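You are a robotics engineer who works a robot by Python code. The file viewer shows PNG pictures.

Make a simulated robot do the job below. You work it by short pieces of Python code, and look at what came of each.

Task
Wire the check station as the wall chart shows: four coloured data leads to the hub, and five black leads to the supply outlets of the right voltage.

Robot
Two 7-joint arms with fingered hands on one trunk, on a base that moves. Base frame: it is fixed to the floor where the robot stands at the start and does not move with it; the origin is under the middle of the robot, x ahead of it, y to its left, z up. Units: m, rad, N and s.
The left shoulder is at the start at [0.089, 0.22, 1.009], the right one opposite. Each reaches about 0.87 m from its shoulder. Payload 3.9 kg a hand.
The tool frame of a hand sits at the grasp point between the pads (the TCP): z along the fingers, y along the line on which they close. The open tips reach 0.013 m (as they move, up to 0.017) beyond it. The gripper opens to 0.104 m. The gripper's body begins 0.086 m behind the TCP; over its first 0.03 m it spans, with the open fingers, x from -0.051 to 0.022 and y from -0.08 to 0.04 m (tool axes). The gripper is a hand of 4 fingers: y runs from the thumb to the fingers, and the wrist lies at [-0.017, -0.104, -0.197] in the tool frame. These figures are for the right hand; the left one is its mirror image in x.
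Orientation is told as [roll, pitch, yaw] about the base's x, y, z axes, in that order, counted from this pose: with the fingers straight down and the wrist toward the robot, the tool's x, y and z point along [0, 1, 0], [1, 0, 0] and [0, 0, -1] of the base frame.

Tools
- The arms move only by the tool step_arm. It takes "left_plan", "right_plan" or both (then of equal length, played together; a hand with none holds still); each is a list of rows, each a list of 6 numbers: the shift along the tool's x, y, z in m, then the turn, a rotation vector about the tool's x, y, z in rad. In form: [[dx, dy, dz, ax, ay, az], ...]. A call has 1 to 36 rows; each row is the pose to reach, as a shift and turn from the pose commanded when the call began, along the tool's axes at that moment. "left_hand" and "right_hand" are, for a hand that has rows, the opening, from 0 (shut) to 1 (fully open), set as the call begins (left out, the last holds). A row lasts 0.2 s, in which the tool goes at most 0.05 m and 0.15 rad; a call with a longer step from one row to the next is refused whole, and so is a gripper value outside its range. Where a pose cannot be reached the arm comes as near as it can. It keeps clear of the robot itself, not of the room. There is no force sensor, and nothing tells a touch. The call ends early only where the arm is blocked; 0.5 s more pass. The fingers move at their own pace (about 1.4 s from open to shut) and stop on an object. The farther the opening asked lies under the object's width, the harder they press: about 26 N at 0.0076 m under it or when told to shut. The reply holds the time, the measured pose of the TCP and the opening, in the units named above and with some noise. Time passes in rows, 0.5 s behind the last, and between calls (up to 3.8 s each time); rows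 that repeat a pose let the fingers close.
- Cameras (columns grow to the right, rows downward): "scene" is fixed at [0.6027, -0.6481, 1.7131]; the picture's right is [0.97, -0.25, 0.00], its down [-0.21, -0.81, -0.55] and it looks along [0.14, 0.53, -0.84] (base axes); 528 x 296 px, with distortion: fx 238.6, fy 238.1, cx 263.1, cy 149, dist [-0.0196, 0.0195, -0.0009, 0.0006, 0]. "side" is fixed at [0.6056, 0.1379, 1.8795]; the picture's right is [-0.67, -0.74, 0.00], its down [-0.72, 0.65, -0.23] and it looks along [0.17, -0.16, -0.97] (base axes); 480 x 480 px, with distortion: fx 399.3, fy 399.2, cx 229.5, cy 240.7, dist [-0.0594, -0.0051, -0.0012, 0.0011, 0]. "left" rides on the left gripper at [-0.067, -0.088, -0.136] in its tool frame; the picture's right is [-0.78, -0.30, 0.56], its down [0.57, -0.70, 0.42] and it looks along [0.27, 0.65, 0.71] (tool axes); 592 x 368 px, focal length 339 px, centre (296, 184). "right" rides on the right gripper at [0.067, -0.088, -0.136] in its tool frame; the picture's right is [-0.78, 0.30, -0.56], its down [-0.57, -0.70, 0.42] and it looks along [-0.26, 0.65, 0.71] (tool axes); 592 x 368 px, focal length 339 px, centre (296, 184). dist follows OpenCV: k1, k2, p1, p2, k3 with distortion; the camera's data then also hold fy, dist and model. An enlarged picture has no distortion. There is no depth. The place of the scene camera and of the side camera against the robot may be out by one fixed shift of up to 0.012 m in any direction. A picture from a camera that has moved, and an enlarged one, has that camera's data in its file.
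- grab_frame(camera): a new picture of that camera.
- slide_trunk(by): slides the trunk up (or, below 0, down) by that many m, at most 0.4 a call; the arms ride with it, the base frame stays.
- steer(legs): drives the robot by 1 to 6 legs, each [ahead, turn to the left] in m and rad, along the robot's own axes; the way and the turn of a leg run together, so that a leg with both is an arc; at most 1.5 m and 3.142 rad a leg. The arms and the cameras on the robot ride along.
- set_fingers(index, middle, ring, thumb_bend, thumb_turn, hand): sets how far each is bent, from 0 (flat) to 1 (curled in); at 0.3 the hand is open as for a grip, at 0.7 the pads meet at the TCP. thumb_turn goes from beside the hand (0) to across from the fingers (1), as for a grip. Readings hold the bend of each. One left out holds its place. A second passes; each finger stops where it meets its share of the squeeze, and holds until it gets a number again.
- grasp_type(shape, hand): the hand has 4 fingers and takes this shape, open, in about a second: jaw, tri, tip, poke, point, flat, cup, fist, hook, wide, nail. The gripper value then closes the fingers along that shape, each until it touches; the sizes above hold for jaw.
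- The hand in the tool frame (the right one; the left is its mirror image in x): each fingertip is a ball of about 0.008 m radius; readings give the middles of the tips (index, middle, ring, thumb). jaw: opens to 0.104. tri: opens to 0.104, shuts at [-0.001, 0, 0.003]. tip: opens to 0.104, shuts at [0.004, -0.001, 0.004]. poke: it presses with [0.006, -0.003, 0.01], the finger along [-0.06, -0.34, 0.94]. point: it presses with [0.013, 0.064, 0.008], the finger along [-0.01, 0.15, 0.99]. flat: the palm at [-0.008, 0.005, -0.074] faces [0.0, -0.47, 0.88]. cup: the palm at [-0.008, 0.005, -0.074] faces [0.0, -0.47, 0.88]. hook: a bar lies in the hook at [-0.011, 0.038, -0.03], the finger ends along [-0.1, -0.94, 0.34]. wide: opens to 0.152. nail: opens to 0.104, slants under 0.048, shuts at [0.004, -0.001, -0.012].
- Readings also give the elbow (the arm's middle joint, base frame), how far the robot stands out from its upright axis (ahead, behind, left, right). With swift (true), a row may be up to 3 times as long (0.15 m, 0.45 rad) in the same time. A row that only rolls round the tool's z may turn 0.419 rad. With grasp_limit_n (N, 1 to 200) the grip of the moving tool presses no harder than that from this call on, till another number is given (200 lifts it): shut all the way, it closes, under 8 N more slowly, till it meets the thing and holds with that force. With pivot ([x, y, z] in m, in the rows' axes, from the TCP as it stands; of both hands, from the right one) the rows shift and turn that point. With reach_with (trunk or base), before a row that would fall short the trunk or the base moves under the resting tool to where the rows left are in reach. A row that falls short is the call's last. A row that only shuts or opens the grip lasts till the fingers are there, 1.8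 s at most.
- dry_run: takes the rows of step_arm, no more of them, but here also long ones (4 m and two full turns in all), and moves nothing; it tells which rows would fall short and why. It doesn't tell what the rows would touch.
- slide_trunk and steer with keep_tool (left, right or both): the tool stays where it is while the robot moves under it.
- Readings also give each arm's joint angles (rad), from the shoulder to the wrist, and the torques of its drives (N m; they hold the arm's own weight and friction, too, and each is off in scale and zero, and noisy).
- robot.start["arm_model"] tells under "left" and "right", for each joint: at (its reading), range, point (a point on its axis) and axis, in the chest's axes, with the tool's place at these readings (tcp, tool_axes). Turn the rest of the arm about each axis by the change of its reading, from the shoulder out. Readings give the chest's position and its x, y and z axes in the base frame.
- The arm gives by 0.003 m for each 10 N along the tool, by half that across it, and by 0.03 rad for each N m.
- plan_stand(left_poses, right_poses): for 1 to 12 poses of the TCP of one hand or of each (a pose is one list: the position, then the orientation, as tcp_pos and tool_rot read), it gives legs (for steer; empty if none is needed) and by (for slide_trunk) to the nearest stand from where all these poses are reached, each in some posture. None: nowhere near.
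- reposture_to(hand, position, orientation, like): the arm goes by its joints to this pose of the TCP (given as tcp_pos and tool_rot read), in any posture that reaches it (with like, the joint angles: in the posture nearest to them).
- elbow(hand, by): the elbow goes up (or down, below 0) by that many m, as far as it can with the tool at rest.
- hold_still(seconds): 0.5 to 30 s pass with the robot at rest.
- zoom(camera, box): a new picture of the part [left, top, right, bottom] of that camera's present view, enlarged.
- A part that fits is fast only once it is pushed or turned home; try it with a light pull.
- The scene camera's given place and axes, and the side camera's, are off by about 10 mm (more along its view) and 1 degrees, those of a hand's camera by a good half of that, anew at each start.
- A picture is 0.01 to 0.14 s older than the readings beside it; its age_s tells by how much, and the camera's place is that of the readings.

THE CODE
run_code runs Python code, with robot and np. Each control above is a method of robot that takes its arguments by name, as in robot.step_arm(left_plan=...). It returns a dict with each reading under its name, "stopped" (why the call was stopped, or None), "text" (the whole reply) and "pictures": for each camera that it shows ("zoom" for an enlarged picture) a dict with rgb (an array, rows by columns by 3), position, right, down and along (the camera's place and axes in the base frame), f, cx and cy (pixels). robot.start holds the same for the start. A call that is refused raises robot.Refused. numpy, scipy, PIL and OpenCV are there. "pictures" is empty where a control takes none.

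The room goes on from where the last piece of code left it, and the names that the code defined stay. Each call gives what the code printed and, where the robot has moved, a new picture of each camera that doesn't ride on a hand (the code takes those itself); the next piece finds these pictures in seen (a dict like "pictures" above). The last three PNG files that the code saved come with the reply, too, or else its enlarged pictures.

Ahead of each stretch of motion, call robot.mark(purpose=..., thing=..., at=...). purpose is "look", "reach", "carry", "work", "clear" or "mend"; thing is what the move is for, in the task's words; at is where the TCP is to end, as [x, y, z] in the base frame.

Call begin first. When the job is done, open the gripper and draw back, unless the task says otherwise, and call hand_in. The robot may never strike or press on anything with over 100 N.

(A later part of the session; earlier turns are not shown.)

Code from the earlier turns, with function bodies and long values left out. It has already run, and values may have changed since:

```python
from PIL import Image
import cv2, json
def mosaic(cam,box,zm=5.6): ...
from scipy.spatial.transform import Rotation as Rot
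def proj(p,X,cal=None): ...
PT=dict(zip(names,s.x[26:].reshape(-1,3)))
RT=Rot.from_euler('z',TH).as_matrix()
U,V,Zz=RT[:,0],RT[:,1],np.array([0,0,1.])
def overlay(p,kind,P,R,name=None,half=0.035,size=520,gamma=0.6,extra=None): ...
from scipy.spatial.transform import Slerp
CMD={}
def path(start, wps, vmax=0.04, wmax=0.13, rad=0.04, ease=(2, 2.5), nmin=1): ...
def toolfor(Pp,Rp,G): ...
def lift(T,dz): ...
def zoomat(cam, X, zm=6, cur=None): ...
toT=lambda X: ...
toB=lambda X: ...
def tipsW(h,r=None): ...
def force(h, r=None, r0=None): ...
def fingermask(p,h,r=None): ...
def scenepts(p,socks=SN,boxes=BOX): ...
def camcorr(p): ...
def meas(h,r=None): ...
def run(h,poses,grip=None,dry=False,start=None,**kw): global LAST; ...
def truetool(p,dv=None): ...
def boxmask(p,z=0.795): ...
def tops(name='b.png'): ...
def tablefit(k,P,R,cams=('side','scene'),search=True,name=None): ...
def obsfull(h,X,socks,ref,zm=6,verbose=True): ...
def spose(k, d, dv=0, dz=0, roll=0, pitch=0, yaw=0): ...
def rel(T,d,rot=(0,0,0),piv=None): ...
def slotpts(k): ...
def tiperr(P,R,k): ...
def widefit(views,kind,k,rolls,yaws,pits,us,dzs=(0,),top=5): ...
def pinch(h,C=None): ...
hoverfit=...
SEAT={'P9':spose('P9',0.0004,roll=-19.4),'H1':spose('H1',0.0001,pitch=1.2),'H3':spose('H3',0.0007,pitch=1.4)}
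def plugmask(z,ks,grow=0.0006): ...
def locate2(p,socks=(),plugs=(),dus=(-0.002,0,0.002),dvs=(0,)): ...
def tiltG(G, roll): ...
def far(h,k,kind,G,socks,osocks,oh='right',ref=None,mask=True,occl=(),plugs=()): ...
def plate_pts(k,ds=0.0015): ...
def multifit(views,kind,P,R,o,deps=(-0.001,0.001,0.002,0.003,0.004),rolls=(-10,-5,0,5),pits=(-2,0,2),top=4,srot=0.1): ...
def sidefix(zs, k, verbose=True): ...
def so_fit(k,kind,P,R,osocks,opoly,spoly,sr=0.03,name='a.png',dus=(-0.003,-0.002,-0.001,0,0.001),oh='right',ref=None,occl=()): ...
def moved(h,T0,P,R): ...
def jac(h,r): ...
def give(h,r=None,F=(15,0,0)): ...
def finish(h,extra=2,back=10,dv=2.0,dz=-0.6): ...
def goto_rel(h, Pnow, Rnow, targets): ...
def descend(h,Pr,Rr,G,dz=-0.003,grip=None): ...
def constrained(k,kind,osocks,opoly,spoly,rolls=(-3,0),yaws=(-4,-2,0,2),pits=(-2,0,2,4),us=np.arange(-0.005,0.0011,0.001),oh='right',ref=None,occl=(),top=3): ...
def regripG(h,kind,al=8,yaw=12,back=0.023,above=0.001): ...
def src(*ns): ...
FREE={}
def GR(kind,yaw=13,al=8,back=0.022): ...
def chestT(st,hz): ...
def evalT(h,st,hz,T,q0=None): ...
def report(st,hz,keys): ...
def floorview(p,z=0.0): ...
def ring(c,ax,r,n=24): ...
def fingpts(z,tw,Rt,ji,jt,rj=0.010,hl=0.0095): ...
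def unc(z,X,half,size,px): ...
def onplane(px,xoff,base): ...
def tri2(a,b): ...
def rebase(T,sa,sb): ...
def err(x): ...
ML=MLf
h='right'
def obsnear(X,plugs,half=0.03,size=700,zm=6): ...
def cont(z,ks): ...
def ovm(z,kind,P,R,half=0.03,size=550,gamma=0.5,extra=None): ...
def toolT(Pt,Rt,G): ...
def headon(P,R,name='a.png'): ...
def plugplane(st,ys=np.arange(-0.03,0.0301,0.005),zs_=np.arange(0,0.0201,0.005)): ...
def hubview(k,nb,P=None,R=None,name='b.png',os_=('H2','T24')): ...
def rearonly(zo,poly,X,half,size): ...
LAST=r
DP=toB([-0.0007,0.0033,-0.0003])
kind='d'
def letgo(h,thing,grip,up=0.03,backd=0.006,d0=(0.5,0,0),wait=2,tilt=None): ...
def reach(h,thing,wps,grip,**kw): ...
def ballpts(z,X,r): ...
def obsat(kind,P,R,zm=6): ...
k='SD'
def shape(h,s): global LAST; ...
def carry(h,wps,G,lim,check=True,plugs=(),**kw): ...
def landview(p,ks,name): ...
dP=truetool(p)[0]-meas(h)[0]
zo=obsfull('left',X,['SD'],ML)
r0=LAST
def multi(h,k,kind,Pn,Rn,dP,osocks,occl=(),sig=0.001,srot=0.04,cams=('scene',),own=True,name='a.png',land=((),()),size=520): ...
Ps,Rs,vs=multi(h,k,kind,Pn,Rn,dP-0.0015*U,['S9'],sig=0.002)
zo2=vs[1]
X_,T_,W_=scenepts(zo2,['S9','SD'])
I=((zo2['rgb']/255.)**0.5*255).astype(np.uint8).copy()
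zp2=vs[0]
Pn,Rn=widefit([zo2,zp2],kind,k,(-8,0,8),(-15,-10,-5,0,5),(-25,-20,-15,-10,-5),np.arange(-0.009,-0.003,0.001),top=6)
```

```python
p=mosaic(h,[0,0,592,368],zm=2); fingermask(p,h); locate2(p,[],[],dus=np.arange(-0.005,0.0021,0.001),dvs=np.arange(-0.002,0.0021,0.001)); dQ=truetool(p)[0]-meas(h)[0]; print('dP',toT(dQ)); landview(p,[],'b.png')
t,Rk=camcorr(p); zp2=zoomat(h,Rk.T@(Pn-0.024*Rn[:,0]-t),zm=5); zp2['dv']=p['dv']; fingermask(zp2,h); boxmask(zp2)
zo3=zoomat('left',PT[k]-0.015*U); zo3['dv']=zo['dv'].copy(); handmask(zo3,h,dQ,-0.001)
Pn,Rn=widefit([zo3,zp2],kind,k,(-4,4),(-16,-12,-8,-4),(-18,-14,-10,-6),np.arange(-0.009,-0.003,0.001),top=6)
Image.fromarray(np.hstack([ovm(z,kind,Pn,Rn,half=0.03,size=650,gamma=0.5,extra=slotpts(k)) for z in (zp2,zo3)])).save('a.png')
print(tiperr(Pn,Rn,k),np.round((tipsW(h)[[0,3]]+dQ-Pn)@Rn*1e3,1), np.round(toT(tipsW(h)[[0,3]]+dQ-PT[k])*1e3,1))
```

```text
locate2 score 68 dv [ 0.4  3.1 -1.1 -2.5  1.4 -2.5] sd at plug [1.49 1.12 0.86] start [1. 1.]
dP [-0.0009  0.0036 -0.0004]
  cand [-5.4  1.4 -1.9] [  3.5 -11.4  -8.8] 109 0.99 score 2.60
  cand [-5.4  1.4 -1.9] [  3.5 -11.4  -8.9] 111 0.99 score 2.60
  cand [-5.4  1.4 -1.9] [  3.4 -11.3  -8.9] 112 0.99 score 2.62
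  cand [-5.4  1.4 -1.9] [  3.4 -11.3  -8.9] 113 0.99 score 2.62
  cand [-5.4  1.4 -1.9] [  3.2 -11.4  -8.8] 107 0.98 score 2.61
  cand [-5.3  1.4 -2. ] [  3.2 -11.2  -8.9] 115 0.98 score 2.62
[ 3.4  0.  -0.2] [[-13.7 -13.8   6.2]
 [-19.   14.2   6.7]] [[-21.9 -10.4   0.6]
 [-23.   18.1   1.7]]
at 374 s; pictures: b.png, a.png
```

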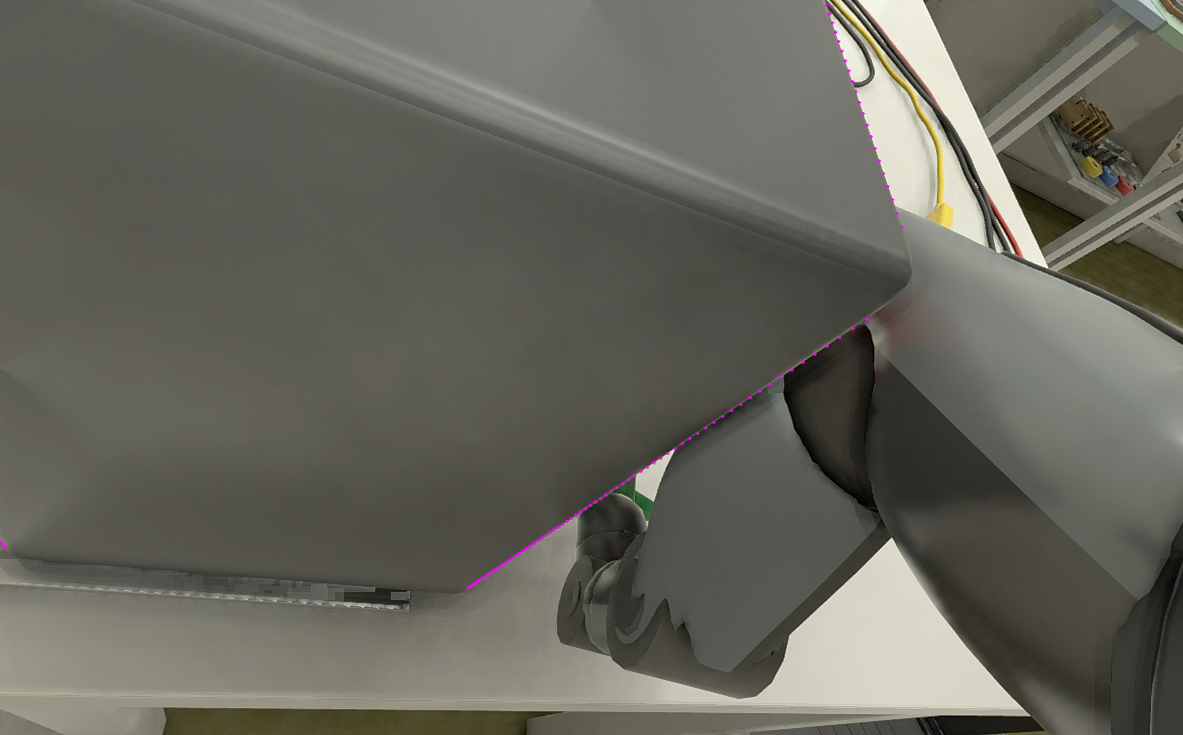

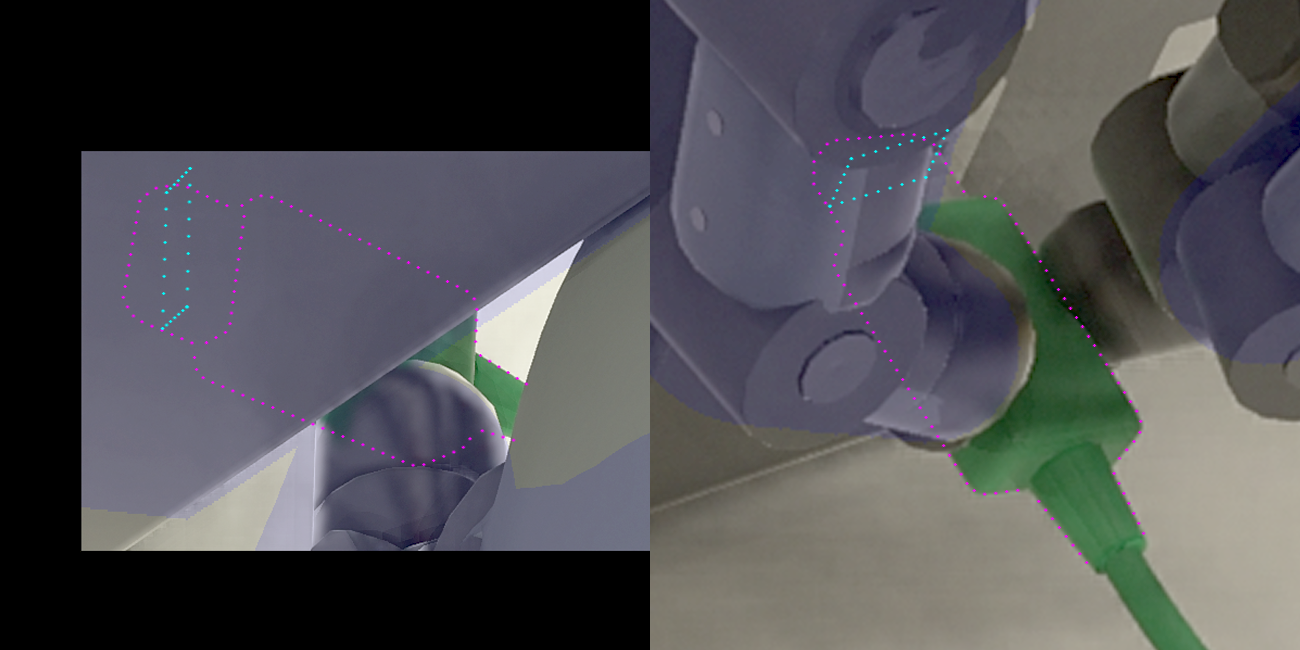

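```python
C0=CMD[h]; piv=pinch(h)
robot.mark(purpose='work',thing='green lead into the scanner data socket',at=[float(x) for x in rel(C0,[5,-2.6,5])[0]])
r=run(h,[rel(C0,[du,-2.6*f,5.0*f],(0,0,5*f),piv) for f,du in ((0.35,0),(0.7,0),(1,0.5),(1,2))],start=C0)
print(force(h,r,r0),np.round(toT(tipsW(h)[[0,3]]+dQ-PT[k])*1e3,1))
def sdfit(yaws=(-8,-4,0,4),pits=(-8,-4,0,4),us=np.arange(-0.007,0.0011,0.001),dv=None,kind='d',rolls=(-4,4),plugs=(),occl=()):
    p=mosaic(h,[0,0,592,368],zm=2); fingermask(p,h); locate2(p,[],list(plugs),dus=np.arange(-0.004,0.0021,0.001),dvs=np.arange(-0.002,0.0021,0.001)); dQ=truetool(p)[0]-meas(h)[0]
    t,Rk=camcorr(p); zp2=zoomat(h,Rk.T@(PT[k]-0.026*U-t),zm=5); zp2['dv']=p['dv']; fingermask(zp2,h); boxmask(zp2); plugmask(zp2,occl)
    zo3=zoomat('left',PT[k]-0.015*U); zo3['dv']=dv.copy(); handmask(zo3,h,dQ,-0.001); plugmask(zo3,occl)
    Pn,Rn=widefit([zo3,zp2],kind,k,rolls,yaws,pits,us,top=4)
    Image.fromarray(np.hstack([overlay(z,kind,Pn,Rn,half=0.035,size=650,gamma=0.5,extra=slotpts(k)) for z in (zp2,zo3)])).save('a.png')
    print('dP',np.round(toT(dQ)*1e3,1),tiperr(Pn,Rn,k),np.round((tipsW(h)[[0,3]]+dQ-Pn)@Rn*1e3,1).tolist(), np.round(toT(tipsW(h)[[0,3]]+dQ-PT[k])*1e3,1).tolist(),room(h,dP=dQ)); return Pn,Rn
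DVO=zo['dv'].copy(); Pn,Rn=sdfit(dv=DVO)
```

```text
[right] rows 4 stopped None t 375.6 err(uvz) mm [-7.  -1.1 -0.5] rot mrad [ 2.  6. -1.] w 0.0070 q [ 0.87  0.04 -0.16  0.56 -0.16 -1.83  2.6 ]
[18.1  0.2  2. ] [[-18.1 -12.    3.4]
 [-22.9  15.4   6.3]]
 locate2 score 72 dv [ 0.5  3.1 -0.1 -1.2  1.6 -1.4] sd at plug [0.17 0.22 0.32] start [1. 1.]
  cand [-4.3  0.2 -0.7] [ 1.6 -5.9 -1.8] 107 0.96 score 2.51
  cand [-4.3  0.2 -0.6] [ 1.5 -5.9 -1.7] 107 0.97 score 2.50
  cand [-4.2  0.1 -0.7] [ 1.3 -5.8 -1.8] 106 0.97 score 2.50
  cand [-4.3  0.2 -0.7] [ 1.3 -5.9 -1.7] 107 0.97 score 2.48
dP [-1.6  2.8 -1. ] [ 4.7 -0.1  0.2] [[-13.7, -13.3, 5.3], [-19.1, 14.1, 8.0]] [[-18.8, -12.8, 2.8], [-23.7, 14.6, 5.7]] ['S t0.8 9.7']
at 376 s; pictures: scene, side, a.png
```

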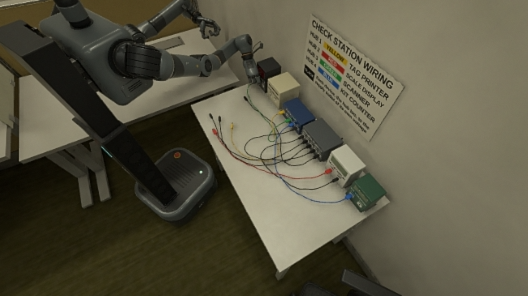

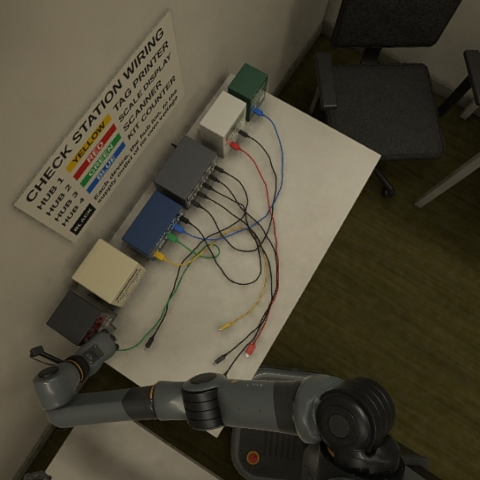

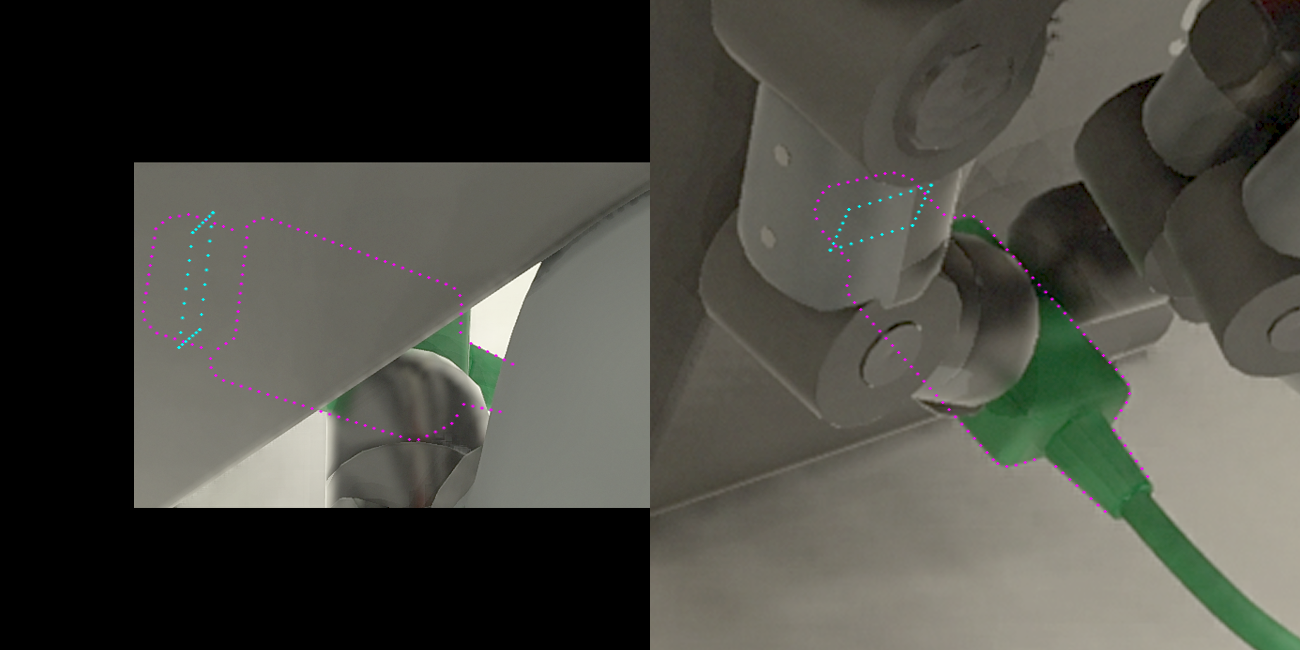

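```python
C0=CMD[h]; piv=pinch(h)
r=run(h,[rel(C0,[du,-0.3*f,2.2*f],(0,0,0),piv) for f,du in ((0.6,0.3),(1,1.5),(1,3.5),(1,5.5))],start=C0)
print(force(h,r,r0),np.round(toT(tipsW(h)[[0,3]]+dQ-PT[k])*1e3,1))
Pn,Rn=sdfit(dv=DVO,yaws=(-5,-2,1,4),pits=(-6,-2,2))
```

```text
[right] rows 4 stopped None t 376.6 err(uvz) mm [-10.   -1.1  -1.1] rot mrad [ -7. -14.   5.] w 0.0067 q [ 0.88  0.04 -0.16  0.53 -0.17 -1.81  2.61]
[24.8  2.6  4.5] [[-15.7 -12.2   5.1]
 [-22.7  14.4   7.6]]
 locate2 score 74 dv [-0.9  2.9 -1.2 -3.1 -0.1 -2.3] sd at plug [0.13 0.19 0.28] start [2. 1.]
  cand [-3.5  0.3 -0.8] [ 1.4 -5.7 -0.9] 107 0.97 score 2.54
  cand [-3.5  0.3 -0.8] [ 1.4 -5.6 -0.9] 102 0.96 score 2.53
  cand [-3.6  0.3 -0.8] [ 1.4 -5.6 -1. ] 108 0.96 score 2.53
  cand [-3.6  0.4 -0.7] [ 1.4 -5.7 -0.9] 108 0.96 score 2.53
dP [ 0.2  3.7 -0.9] [5.4 0.2 0.1] [[-10.3, -12.5, 6.7], [-17.4, 14.0, 9.3]] [[-14.6, -12.2, 4.6], [-21.6, 14.4, 7.1]] ['S i0.0 7.7']
at 377 s; pictures: scene, side, a.png
```

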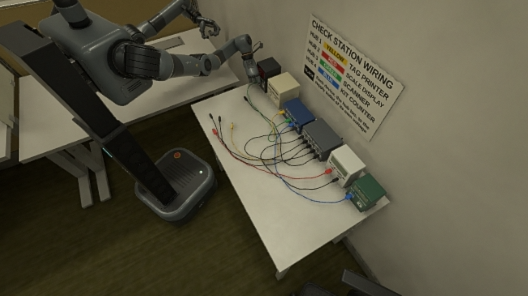

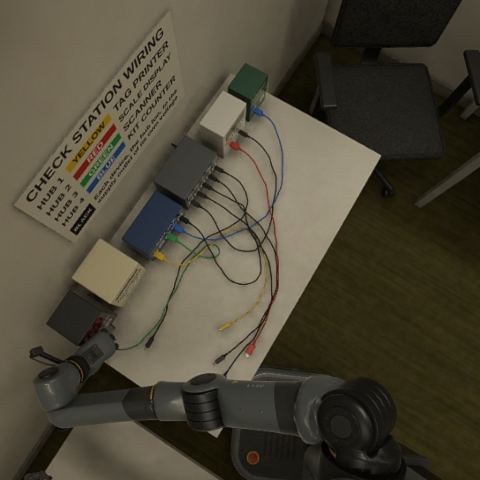

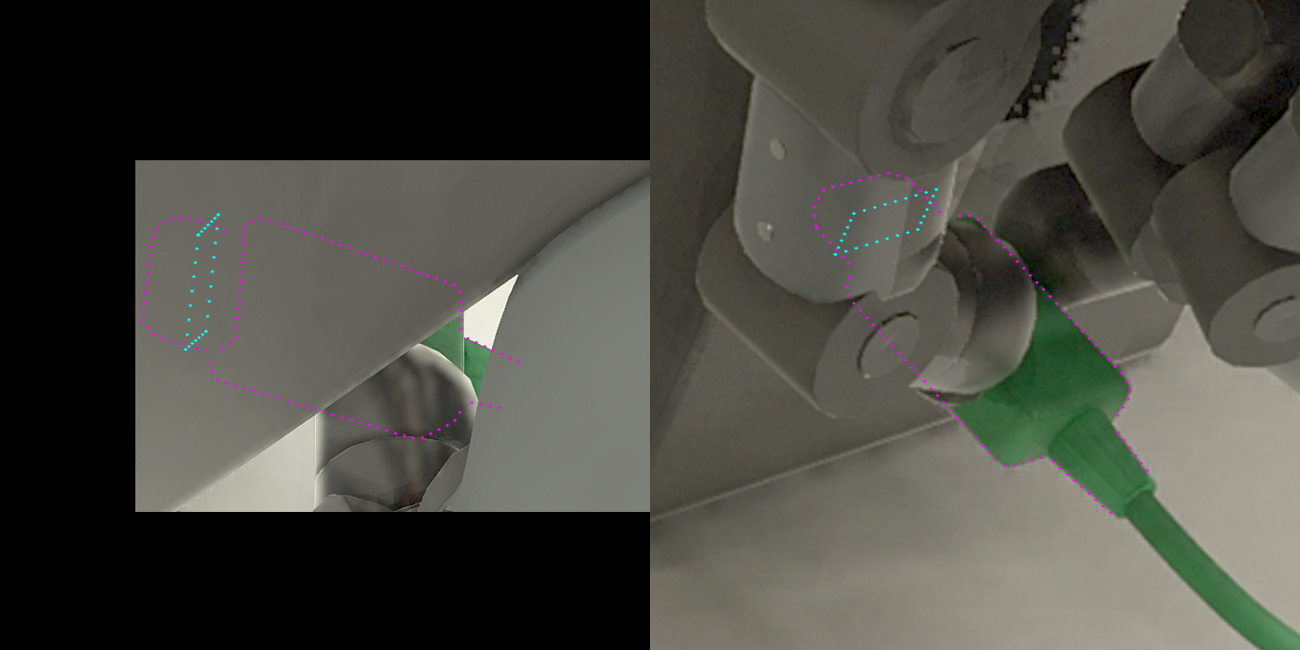

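```python
C0=CMD[h]; piv=pinch(h); PS,RS=Pn,Rn
G=tipframe(h,'d',al=23,yaw=16,back=0.0235,r=0.0045)
Pg,Rg=spose(k,0.0036,pitch=-3)
Tg=toolT(Pg,Rg,G); Tw=(Tg[0]+toB([-0.012,0,0.026]),Tg[1])
robot.mark(purpose='mend',thing='green lead in the scanner data socket',at=[float(x) for x in Tw[0]])
r=run(h,[rel(C0,[-4,-0.3,-0.6]),rel(C0,[-8,-0.6,-1.2])],start=C0); print(force(h,r,r0))
C=CMD[h]; A=rel(C,[-1,0,0]); B=rel(C,[-6,0,8])
ps=[A,A]+path(A,[B,Tw],vmax=0.015,wmax=0.08,rad=0.01)
for T in ps: print(np.round(toT(T[0]),3),room(h,T,DP,tips=[[0.0092,0.023,-0.0129],[0,0,0],[0,0,0],[0.0011,-0.026,-0.0127]],shape='nail',plugs=[]))
print(room(h,Tw,DP,tips=[[0.012,0.059,0.003],[0,0,0],[0,0,0],[0,-0.06,0.001]],shape='tip'))
```

```text
[right] rows 2 stopped None t 377.4 err(uvz) mm [-1.2 -1.  -1.8] rot mrad [ -3. -16.   8.] w 0.0066 q [ 0.84  0.04 -0.16  0.6  -0.19 -1.84  2.6 ]
[ 6.4 -0.3  2.2]
[0.889 0.152 0.784] ['S t0.0 0.6']
[0.889 0.152 0.784] ['S t0.0 0.6']
[0.887 0.152 0.787] ['S t0.0 2.2']
[0.883 0.151 0.793] ['S t0.1 6.5']
[0.878 0.151 0.798] ['S t0.2 11.8']
[0.874 0.151 0.803] ['S t0.2 17.1']
[0.87  0.151 0.808] ['S t0.3 22.6']
[0.866 0.151 0.812] []
[0.863 0.151 0.815] []
[0.862 0.151 0.816] []
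[]
at 377 s; pictures: scene, side
```

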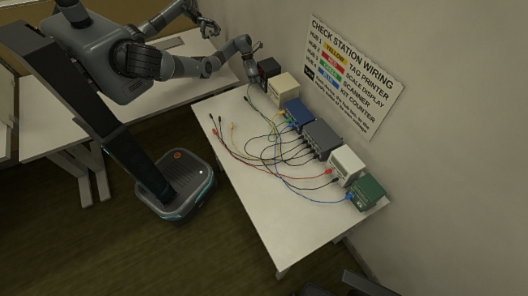

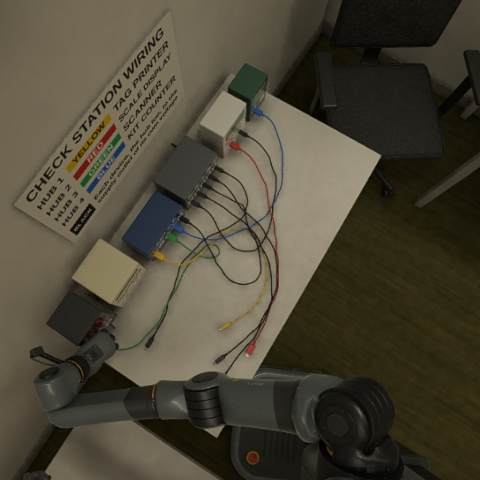

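```python
C=CMD[h]; A=rel(C,[-1.2,0,0]); A2=rel(C,[-4,0,0]); B=rel(C,[-8,0,8])
ps=[A,A2]+path(A2,[B,Tw],vmax=0.015,wmax=0.08,rad=0.01)
r=run(h,ps,grip=0.27,start=C)
shape(h,'tip')
def obsS(k,socks): 
    z=obsfull('left',PT[k]-0.015*U,socks,ML,verbose=True); return z
zo=obsS(k,['SD','S9']); handmask(zo,h,DP,0.001)
p=mosaic(h,[0,0,592,368],zm=2); fingermask(p,h); locate2(p,['SD','S9'],[]); dQ=truetool(p)[0]-meas(h)[0]; print(toT(dQ))
t,Rk=camcorr(p); zp=zoomat(h,Rk.T@(PT[k]-0.018*U-t),zm=5); zp['dv']=p['dv']; fingermask(zp,h); boxmask(zp)
Pn,Rn=widefit([zo,zp],kind,k,(0,),(-4,0,4),(-8,-4,0),np.arange(-0.006,0.0011,0.001),top=3)
Image.fromarray(np.hstack([overlay(z,kind,Pn,Rn,half=0.035,size=650,gamma=0.5,extra=slotpts(k)) for z in (zp,zo)])).save('a.png')
```

```text
[right] rows 9 stopped None t 379.8 err(uvz) mm [ 1.2 -1.8  1.1] rot mrad [ 2.  9. -6.] w 0.0278 q [ 0.5   0.02 -0.28  1.18 -0.42 -1.92  2.71]
None tip 0.0914
 observer shift px [0 2] q 1.01/0.29 n 50 med 0.40
 locate2 score 255 dv [ 1.9  2.7 -2.3 -1.3 -1.6 -3.1] sd at plug [0.07 0.21 0.26] start [-1.  1.]
[-0.0019  0.0036  0.0007]
  cand [-3.6  0.6 -0. ] [ 0.6 -4.7 -0. ] 310 0.97 score 6.73
  cand [-3.2  0.4 -0.1] [-0.4 -8.4  5. ] 185 0.79 score 3.54
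  cand [-3.7  0.6  0. ] [ 0.6 -4.7  0. ] 315 0.97 score 6.73
at 381 s; pictures: scene, side, a.png
```

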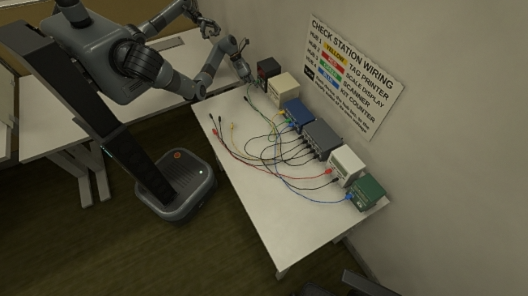

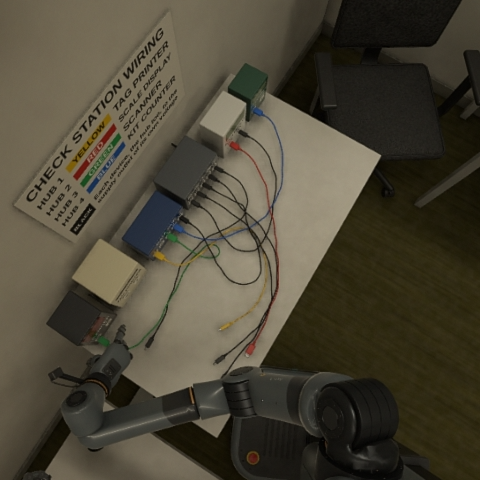

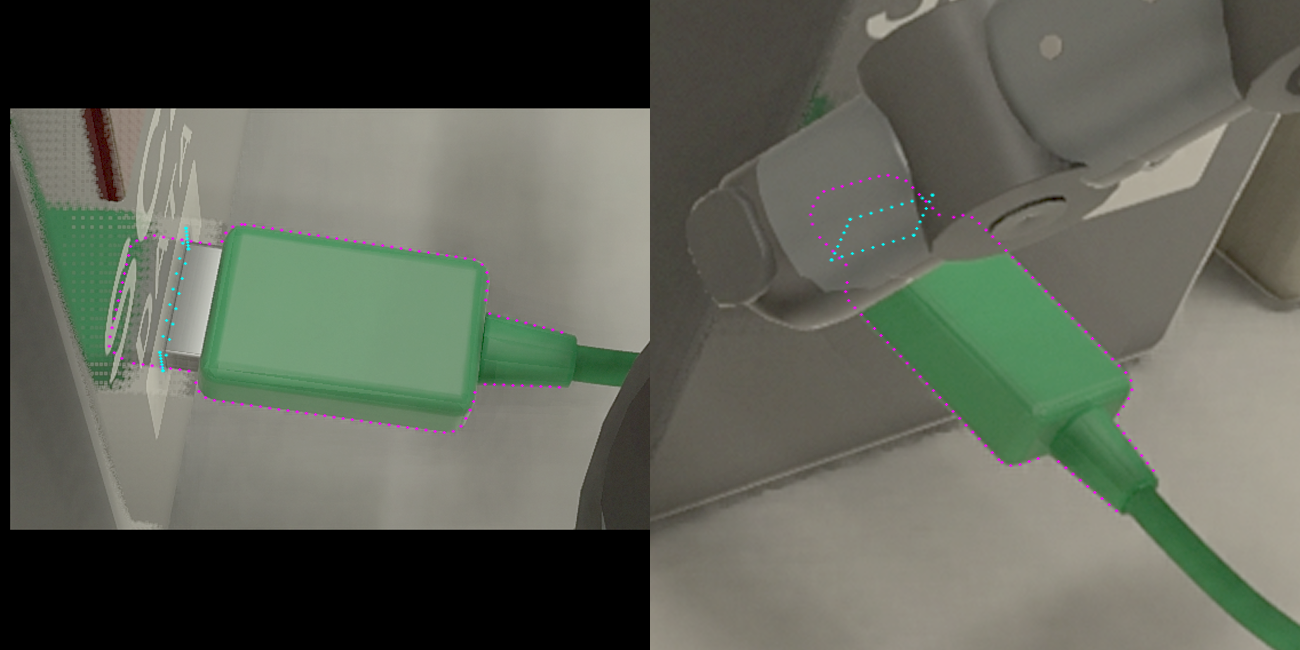

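```python
def refine(h,Pt,Rt,G,dQ,n=6,grip=None):
    T=toolfor(Pt-dQ,Rt,G); M=meas(h)
    return run(h,path(M,[T],vmax=0.02,wmax=0.1,nmin=n,ease=(3,2)),grip=grip,start=M)
Rg=RT@Rot.from_euler('xyz',[0,-2,0],degrees=True).as_matrix()
Pg=Pn-0.0235*Rn[:,0]+0.0235*Rg[:,0]
r=refine(h,Pg,Rg,G,dQ,n=7,grip=0.26)
print(np.round((tipsW(h)[[0,3]]+dQ-Pn)@Rn*1e3,1).tolist(),room(h,dP=dQ))
def look2(kind,Pn,Rn,socks,plugs=(),osocks=None,name='a.png'):
    p=mosaic(h,[0,0,592,368],zm=2); fingermask(p,h); locate2(p,socks,list(plugs),dus=np.arange(-0.003,0.0031,0.001),dvs=np.arange(-0.003,0.0031,0.001)); dQ=truetool(p)[0]-meas(h)[0]
    t,Rk=camcorr(p); zp=zoomat(h,Rk.T@(Pn-0.016*Rn[:,0]-t),zm=4.5); zp['dv']=p['dv']
    zo=zoomat('left',Pn-0.016*Rn[:,0]); zo['dv']=DVO.copy()
    Image.fromarray(np.hstack([overlay(z,kind,Pn,Rn,half=0.035,size=650,gamma=0.5) for z in (zp,zo)])).save(name)
    print('dP',np.round(toT(dQ)*1e3,1),'tips in plug',np.round((tipsW(h)[[0,3]]+dQ-Pn)@Rn*1e3,1).tolist()); return dQ
dQ=look2(kind,Pn,Rn,['SD','S9'])
```

```text
[right] rows 7 stopped None t 382.7 err(uvz) mm [-1.2 -0.2 -0.1] rot mrad [ 3. -7.  5.] w 0.0262 q [ 0.54  0.02 -0.28  1.04 -0.4  -1.82  2.74]
[[-25.5, -16.4, 0.3], [-22.9, 21.2, 1.5]] ['S t0.0 16.3']
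 locate2 score 74 dv [ 0.2  2.5 -1.4 -1.4  2.5 -1.6] sd at plug [0.18 0.18 2.02] start [0. 0.]
dP [-1.   3.  -0.2] tips in plug [[-24.6, -17.0, -0.7], [-22.1, 20.6, 0.6]]
at 383 s; pictures: scene, side, a.png
```

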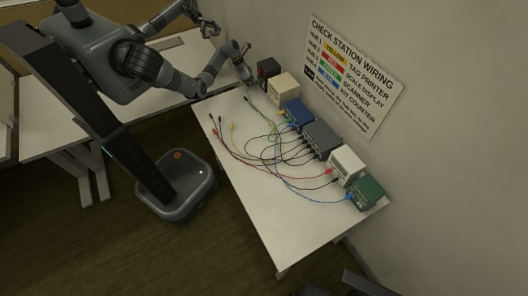

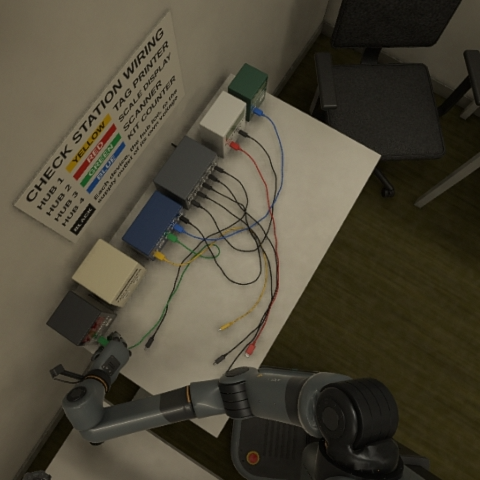

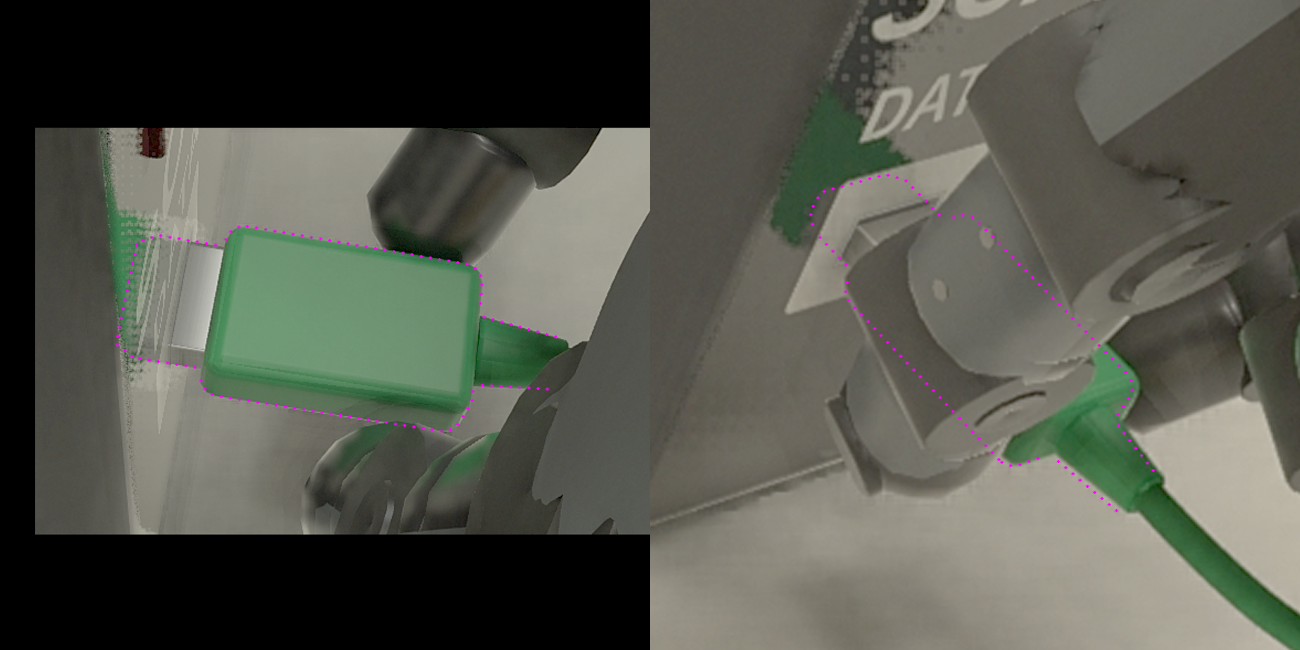

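```python
C=CMD[h]; r0=LAST; r=run(h,[C],grip=0,start=C,grasp_limit_n=24)
print(np.round(toT(tipsW(h)[[0,3]]+dQ-PT[k])*1e3,1).tolist())
robot.mark(purpose='work',thing='green lead into the scanner data socket',at=[float(x) for x in rel(C,[4,0,2])[0]])
r=press2(h,du=12.5,dv0=0,dv=1.0,dz0=2.6,dz=0,yaw=-4,fs=(0.06,0.28,0.54,0.79,1))
Pn,Rn=sdfit(dv=DVO,yaws=(-4,0,4),pits=(-5,-1,3),rolls=(0,))
```

```text
[right] rows 1 stopped None t 384.2 err(uvz) mm [-0.2 -2.1 -0.2] rot mrad [ 2. -7.  1.] w 0.0108 q [ 0.54  0.02 -0.28  1.04 -0.4  -1.82  2.75]
[[-24.8, -13.8, -3.4], [-28.9, 12.5, -2.6]]
[right] rows 5 stopped None t 385.6 err(uvz) mm [-5.8 -1.3 -1.6] rot mrad [-6. -1. -2.] w 0.0099 q [ 0.62  0.01 -0.24  0.92 -0.37 -1.83  2.81]
 F [11.7  4.4  1.9] tips [[0.8873 0.138  0.7881]
 [0.8823 0.1617 0.7881]] [0.0084, 0.0109, 0.0043] [-0.0038, -0.0098, 0.0013]
 locate2 score 103 dv [ 0.5  3.  -1.6 -1.9  4.  -4.1] sd at plug [0.12 0.34 1.97] start [-1.  1.]
  cand [-1.4  0.3  0.2] [6.5 0.9 4.8] 126 0.97 score 2.99
  cand [-1.4  0.2  0.2] [6.5 1.  4.8] 130 0.96 score 2.99
  cand [-1.4  0.3  0.2] [6.6 0.9 4.8] 128 0.96 score 2.98
  cand [-1.5 -0.1 -0.4] [ 1.8 -2.8  5.2] 105 0.86 score 1.97
dP [-1.4  3.7 -0.2] [7.5 1.  0. ] [[-18.8, -10.5, -1.4], [-21.8, 13.4, -4.1]] [[-19.3, -11.5, -2.1], [-24.4, 12.2, -2.1]] ['S i0.0 12.4']
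at 386 s; pictures: scene, side, a.png
```

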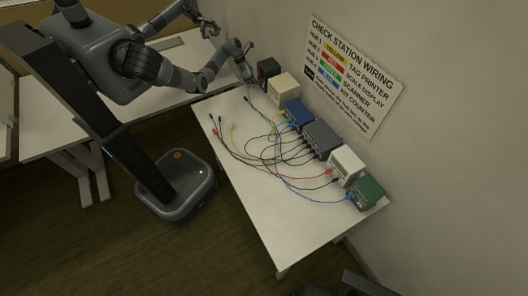

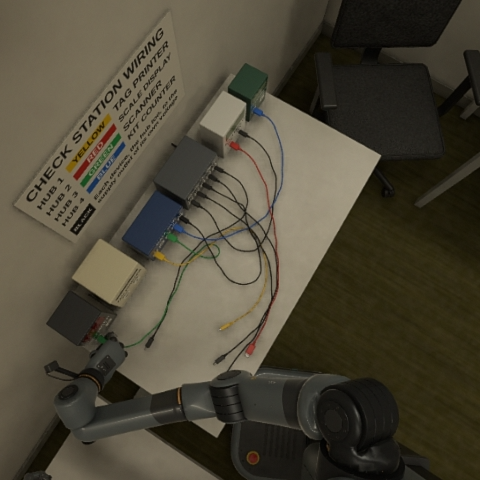

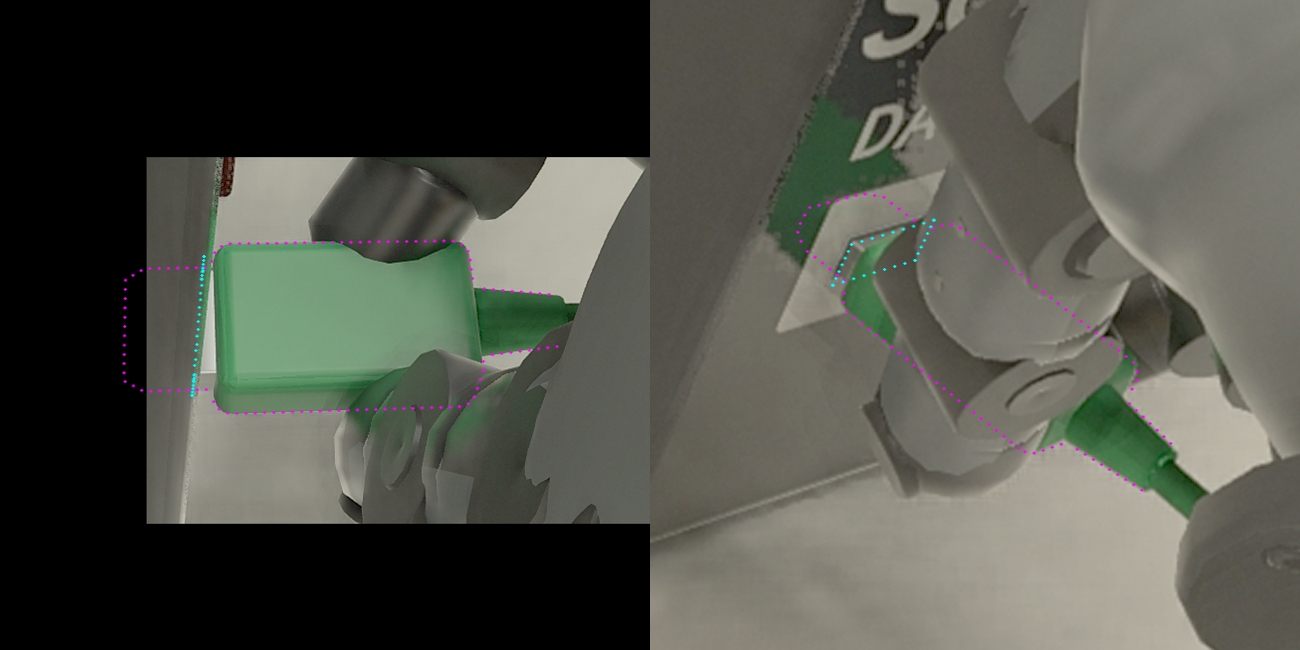

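```python
r=press2(h,du=5.5,dv0=2.2,dv=0.6,dz0=-0.4,dz=0,yaw=-2,fs=(0.15,0.55,1))
Pn,Rn=sdfit(dv=DVO,yaws=(-4,0,4),pits=(-3,0,3),rolls=(0,5),us=np.arange(-0.003,0.0011,0.001))
```

```text
[right] rows 3 stopped None t 386.6 err(uvz) mm [-8.6 -0.8 -0.6] rot mrad [ 1.  1. -2.] w 0.0098 q [ 0.66  0.   -0.23  0.86 -0.36 -1.82  2.84]
 F [16.1  6.2  2.9] tips [[0.8897 0.1413 0.7886]
 [0.8834 0.1656 0.7893]] [0.0084, 0.0109, 0.0043] [-0.0055, -0.0096, 0.0]
 locate2 score 100 dv [ 0.9  2.2 -2.  -1.7  3.  -1.9] sd at plug [0.1  0.34 1.4 ] start [0. 0.]
  cand [-0.2  0.3 -0. ] [ 1.6  0.7 -0.2] 80 0.94 score 1.74
  cand [-0.3  0.2 -0.1] [ 2.3  0.8 -0.3] 80 0.97 score 1.80
  cand [-1.4  0.  -0.8] [ 1.7 -6.3  3.2] 86 0.9 score 1.59
  cand [-1.3  0.  -0.9] [-1.1 -6.4  3.3] 87 0.91 score 1.58
dP [-1.3  3.3  0.6] [ 8.7  0.2 -0.2] [[-16.6, -8.9, -0.5], [-23.0, 15.4, -0.9]] [[-16.9, -8.6, -0.7], [-23.2, 15.7, -0.0]] ['S i0.0 10.1']
at 387 s; pictures: scene, side, a.png
```

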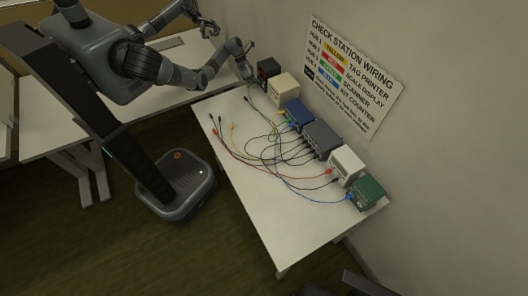

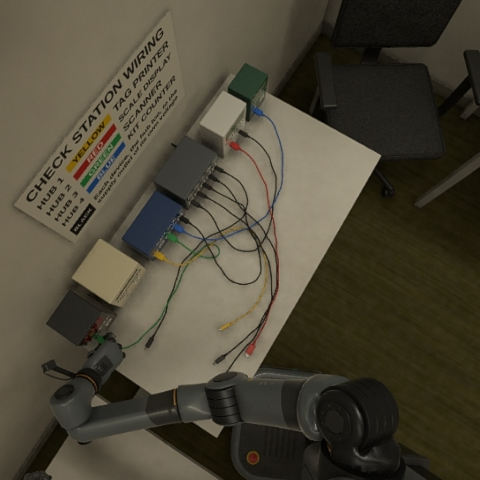

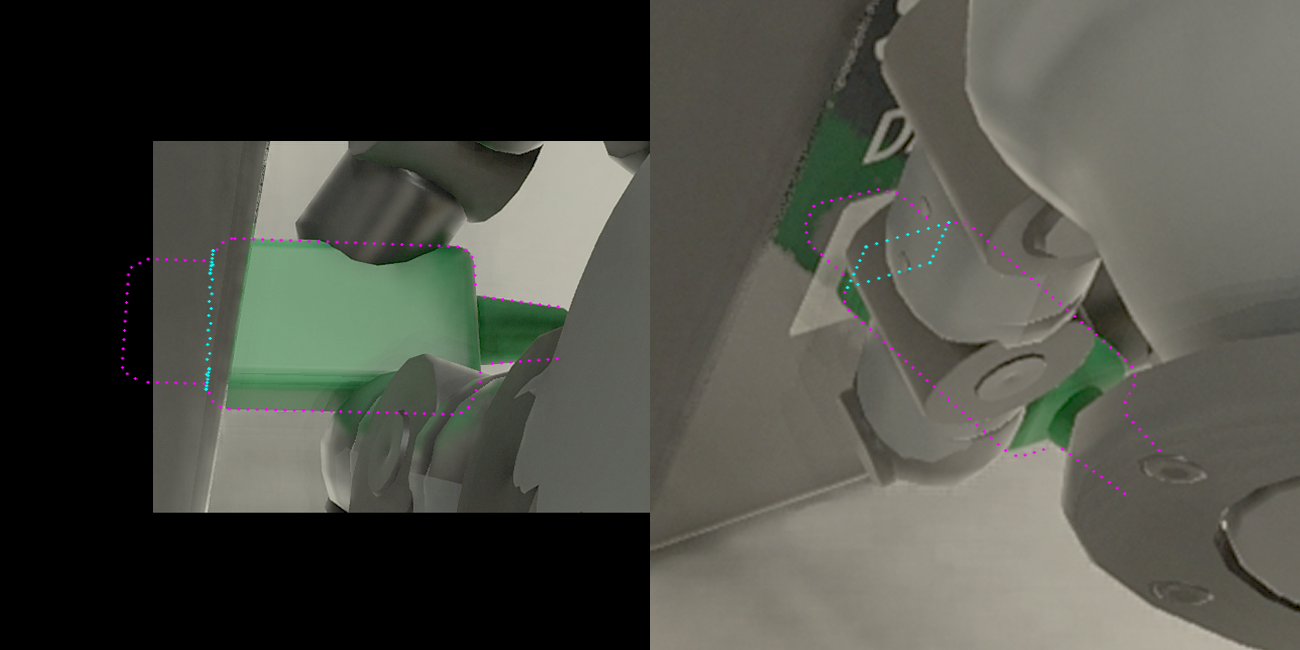

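```python
r=pull2(h,back=11.5,dv=-2.5,dz=-0.5,yaw=3)
tops('b.png'); kk='K1L'
PK,RK=tablefit(kk,*FREE[kk],name='a.png')
```

```text
[right] rows 3 stopped None t 387.4 err(uvz) mm [ 2.1  0.3 -0. ] rot mrad [-1. -4.  5.] w 0.0097 q [ 0.6   0.01 -0.25  0.96 -0.38 -1.82  2.79]
 F [-5.8  1.8  0.4] [[0.8896 0.1401 0.7887]
 [0.8826 0.1642 0.7882]]
K1L on table [0.787  0.1081 0.7556] [-0.1  0.  92.3] 147 / 158 inl 1.00
at 387 s; pictures: scene, side, b.png, a.png
```

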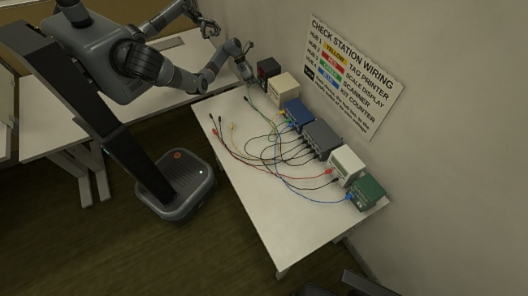

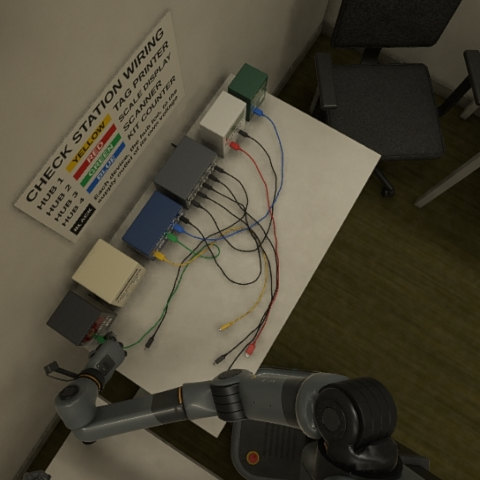

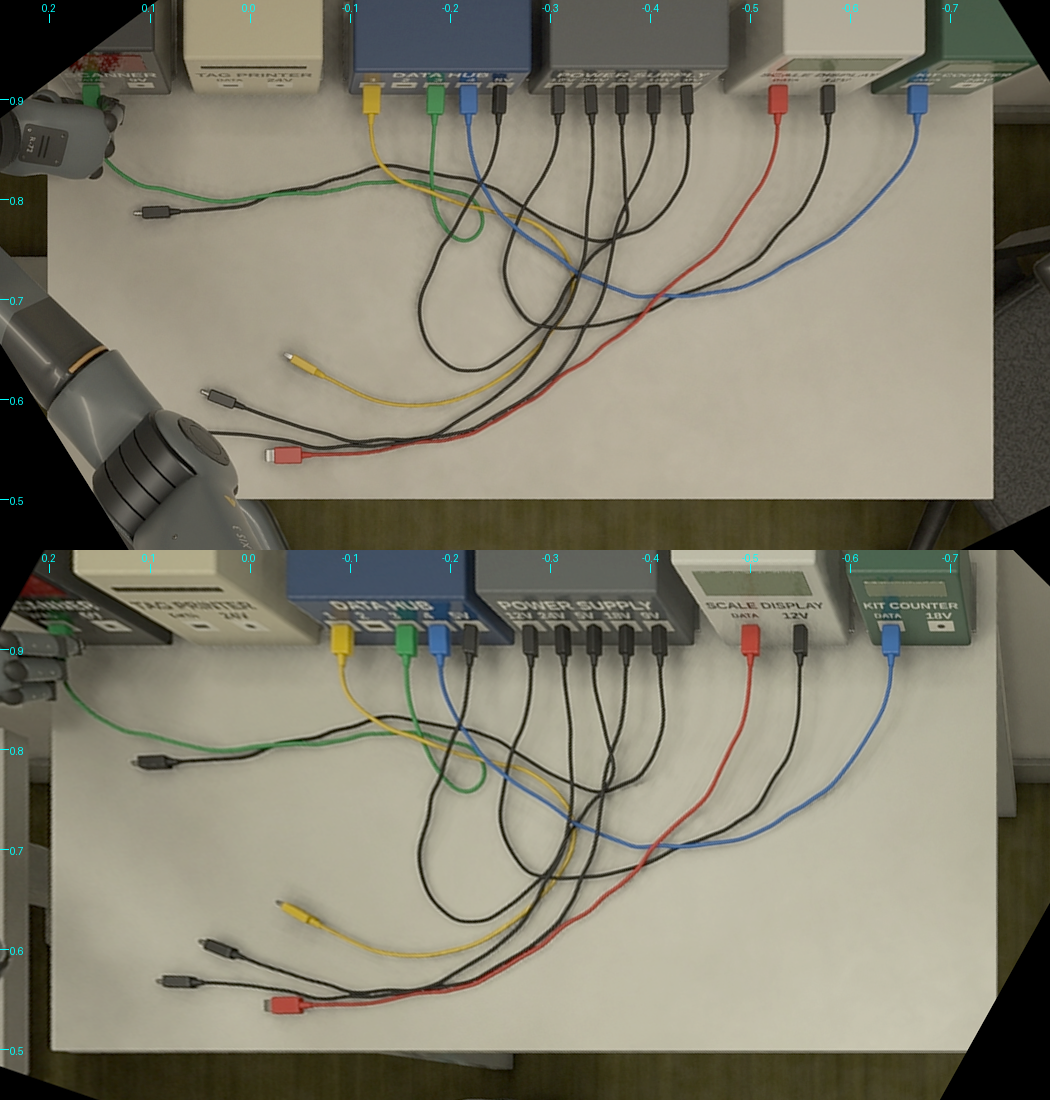

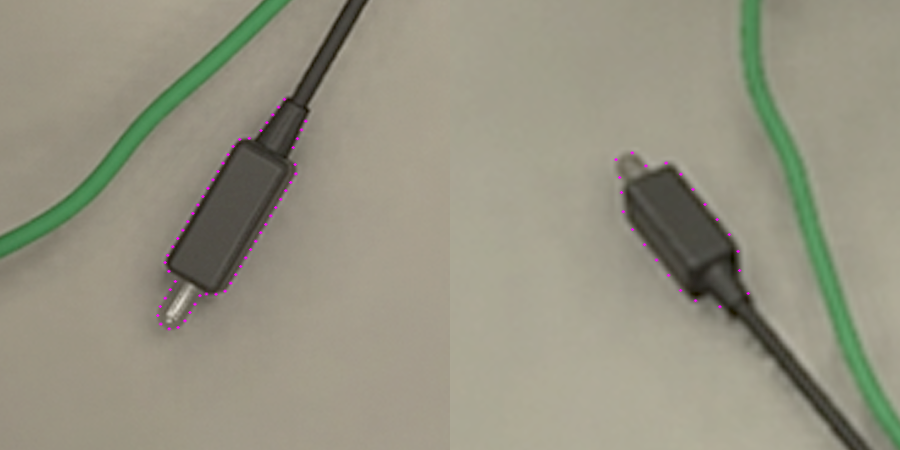

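```python
SEAT['SD']=(Pn,Rn)
kind='k'; G=tipframe(h,'k',al=22,yaw=18,back=0.0225,r=0.0093)
Th=toolfor(PK+0.002*RK[:,1],RK,G); Th=(Th[0]+Zz*0.024,Th[1])
letgo(h,'green lead',0.25,up=0.032,backd=0.006,d0=(2,0,0))
C=CMD[h]; Rv=Slerp([0,1],Rot.from_matrix([C[1],Th[1]]))(0.5).as_matrix()
via=(toB([0.82,0.125,0.825]),Rv)
reach(h,'black lead from the 9V outlet',[via,lift(Th,0.015),Th],0.19)
Pr,Rr=hoverfit(h,kk,PK,RK)
seatcheck(['SD'],['S9'],cams=('side','scene'),obs=False)
```

```text
[right] rows 5 stopped None t 388.8 err(uvz) mm [-3.1  0.7 -0.7] rot mrad [-0. -4.  5.] w 0.0271 q [ 0.53 -0.   -0.25  1.13 -0.43 -1.93  2.74]
[right] rows 15 stopped None t 392.3 err(uvz) mm [ 0.7  2.5 -0.4] rot mrad [ -2. -13.   4.] w 0.0158 q [-0.19  0.69 -0.39  2.    0.09 -1.04  1.48]
 as read [0.7881 0.108  0.7556] [-0.4 -0.  92.4] diff [ 1.  -0.1  0. ] 151 / 211 inl 0.95
SD:  cand [ 0.   0.3 -0.2] [ 1.2 -2.5 -0.2] 138 0.98 score 6.84
at 392 s; pictures: scene, side, a.png, b.png
```

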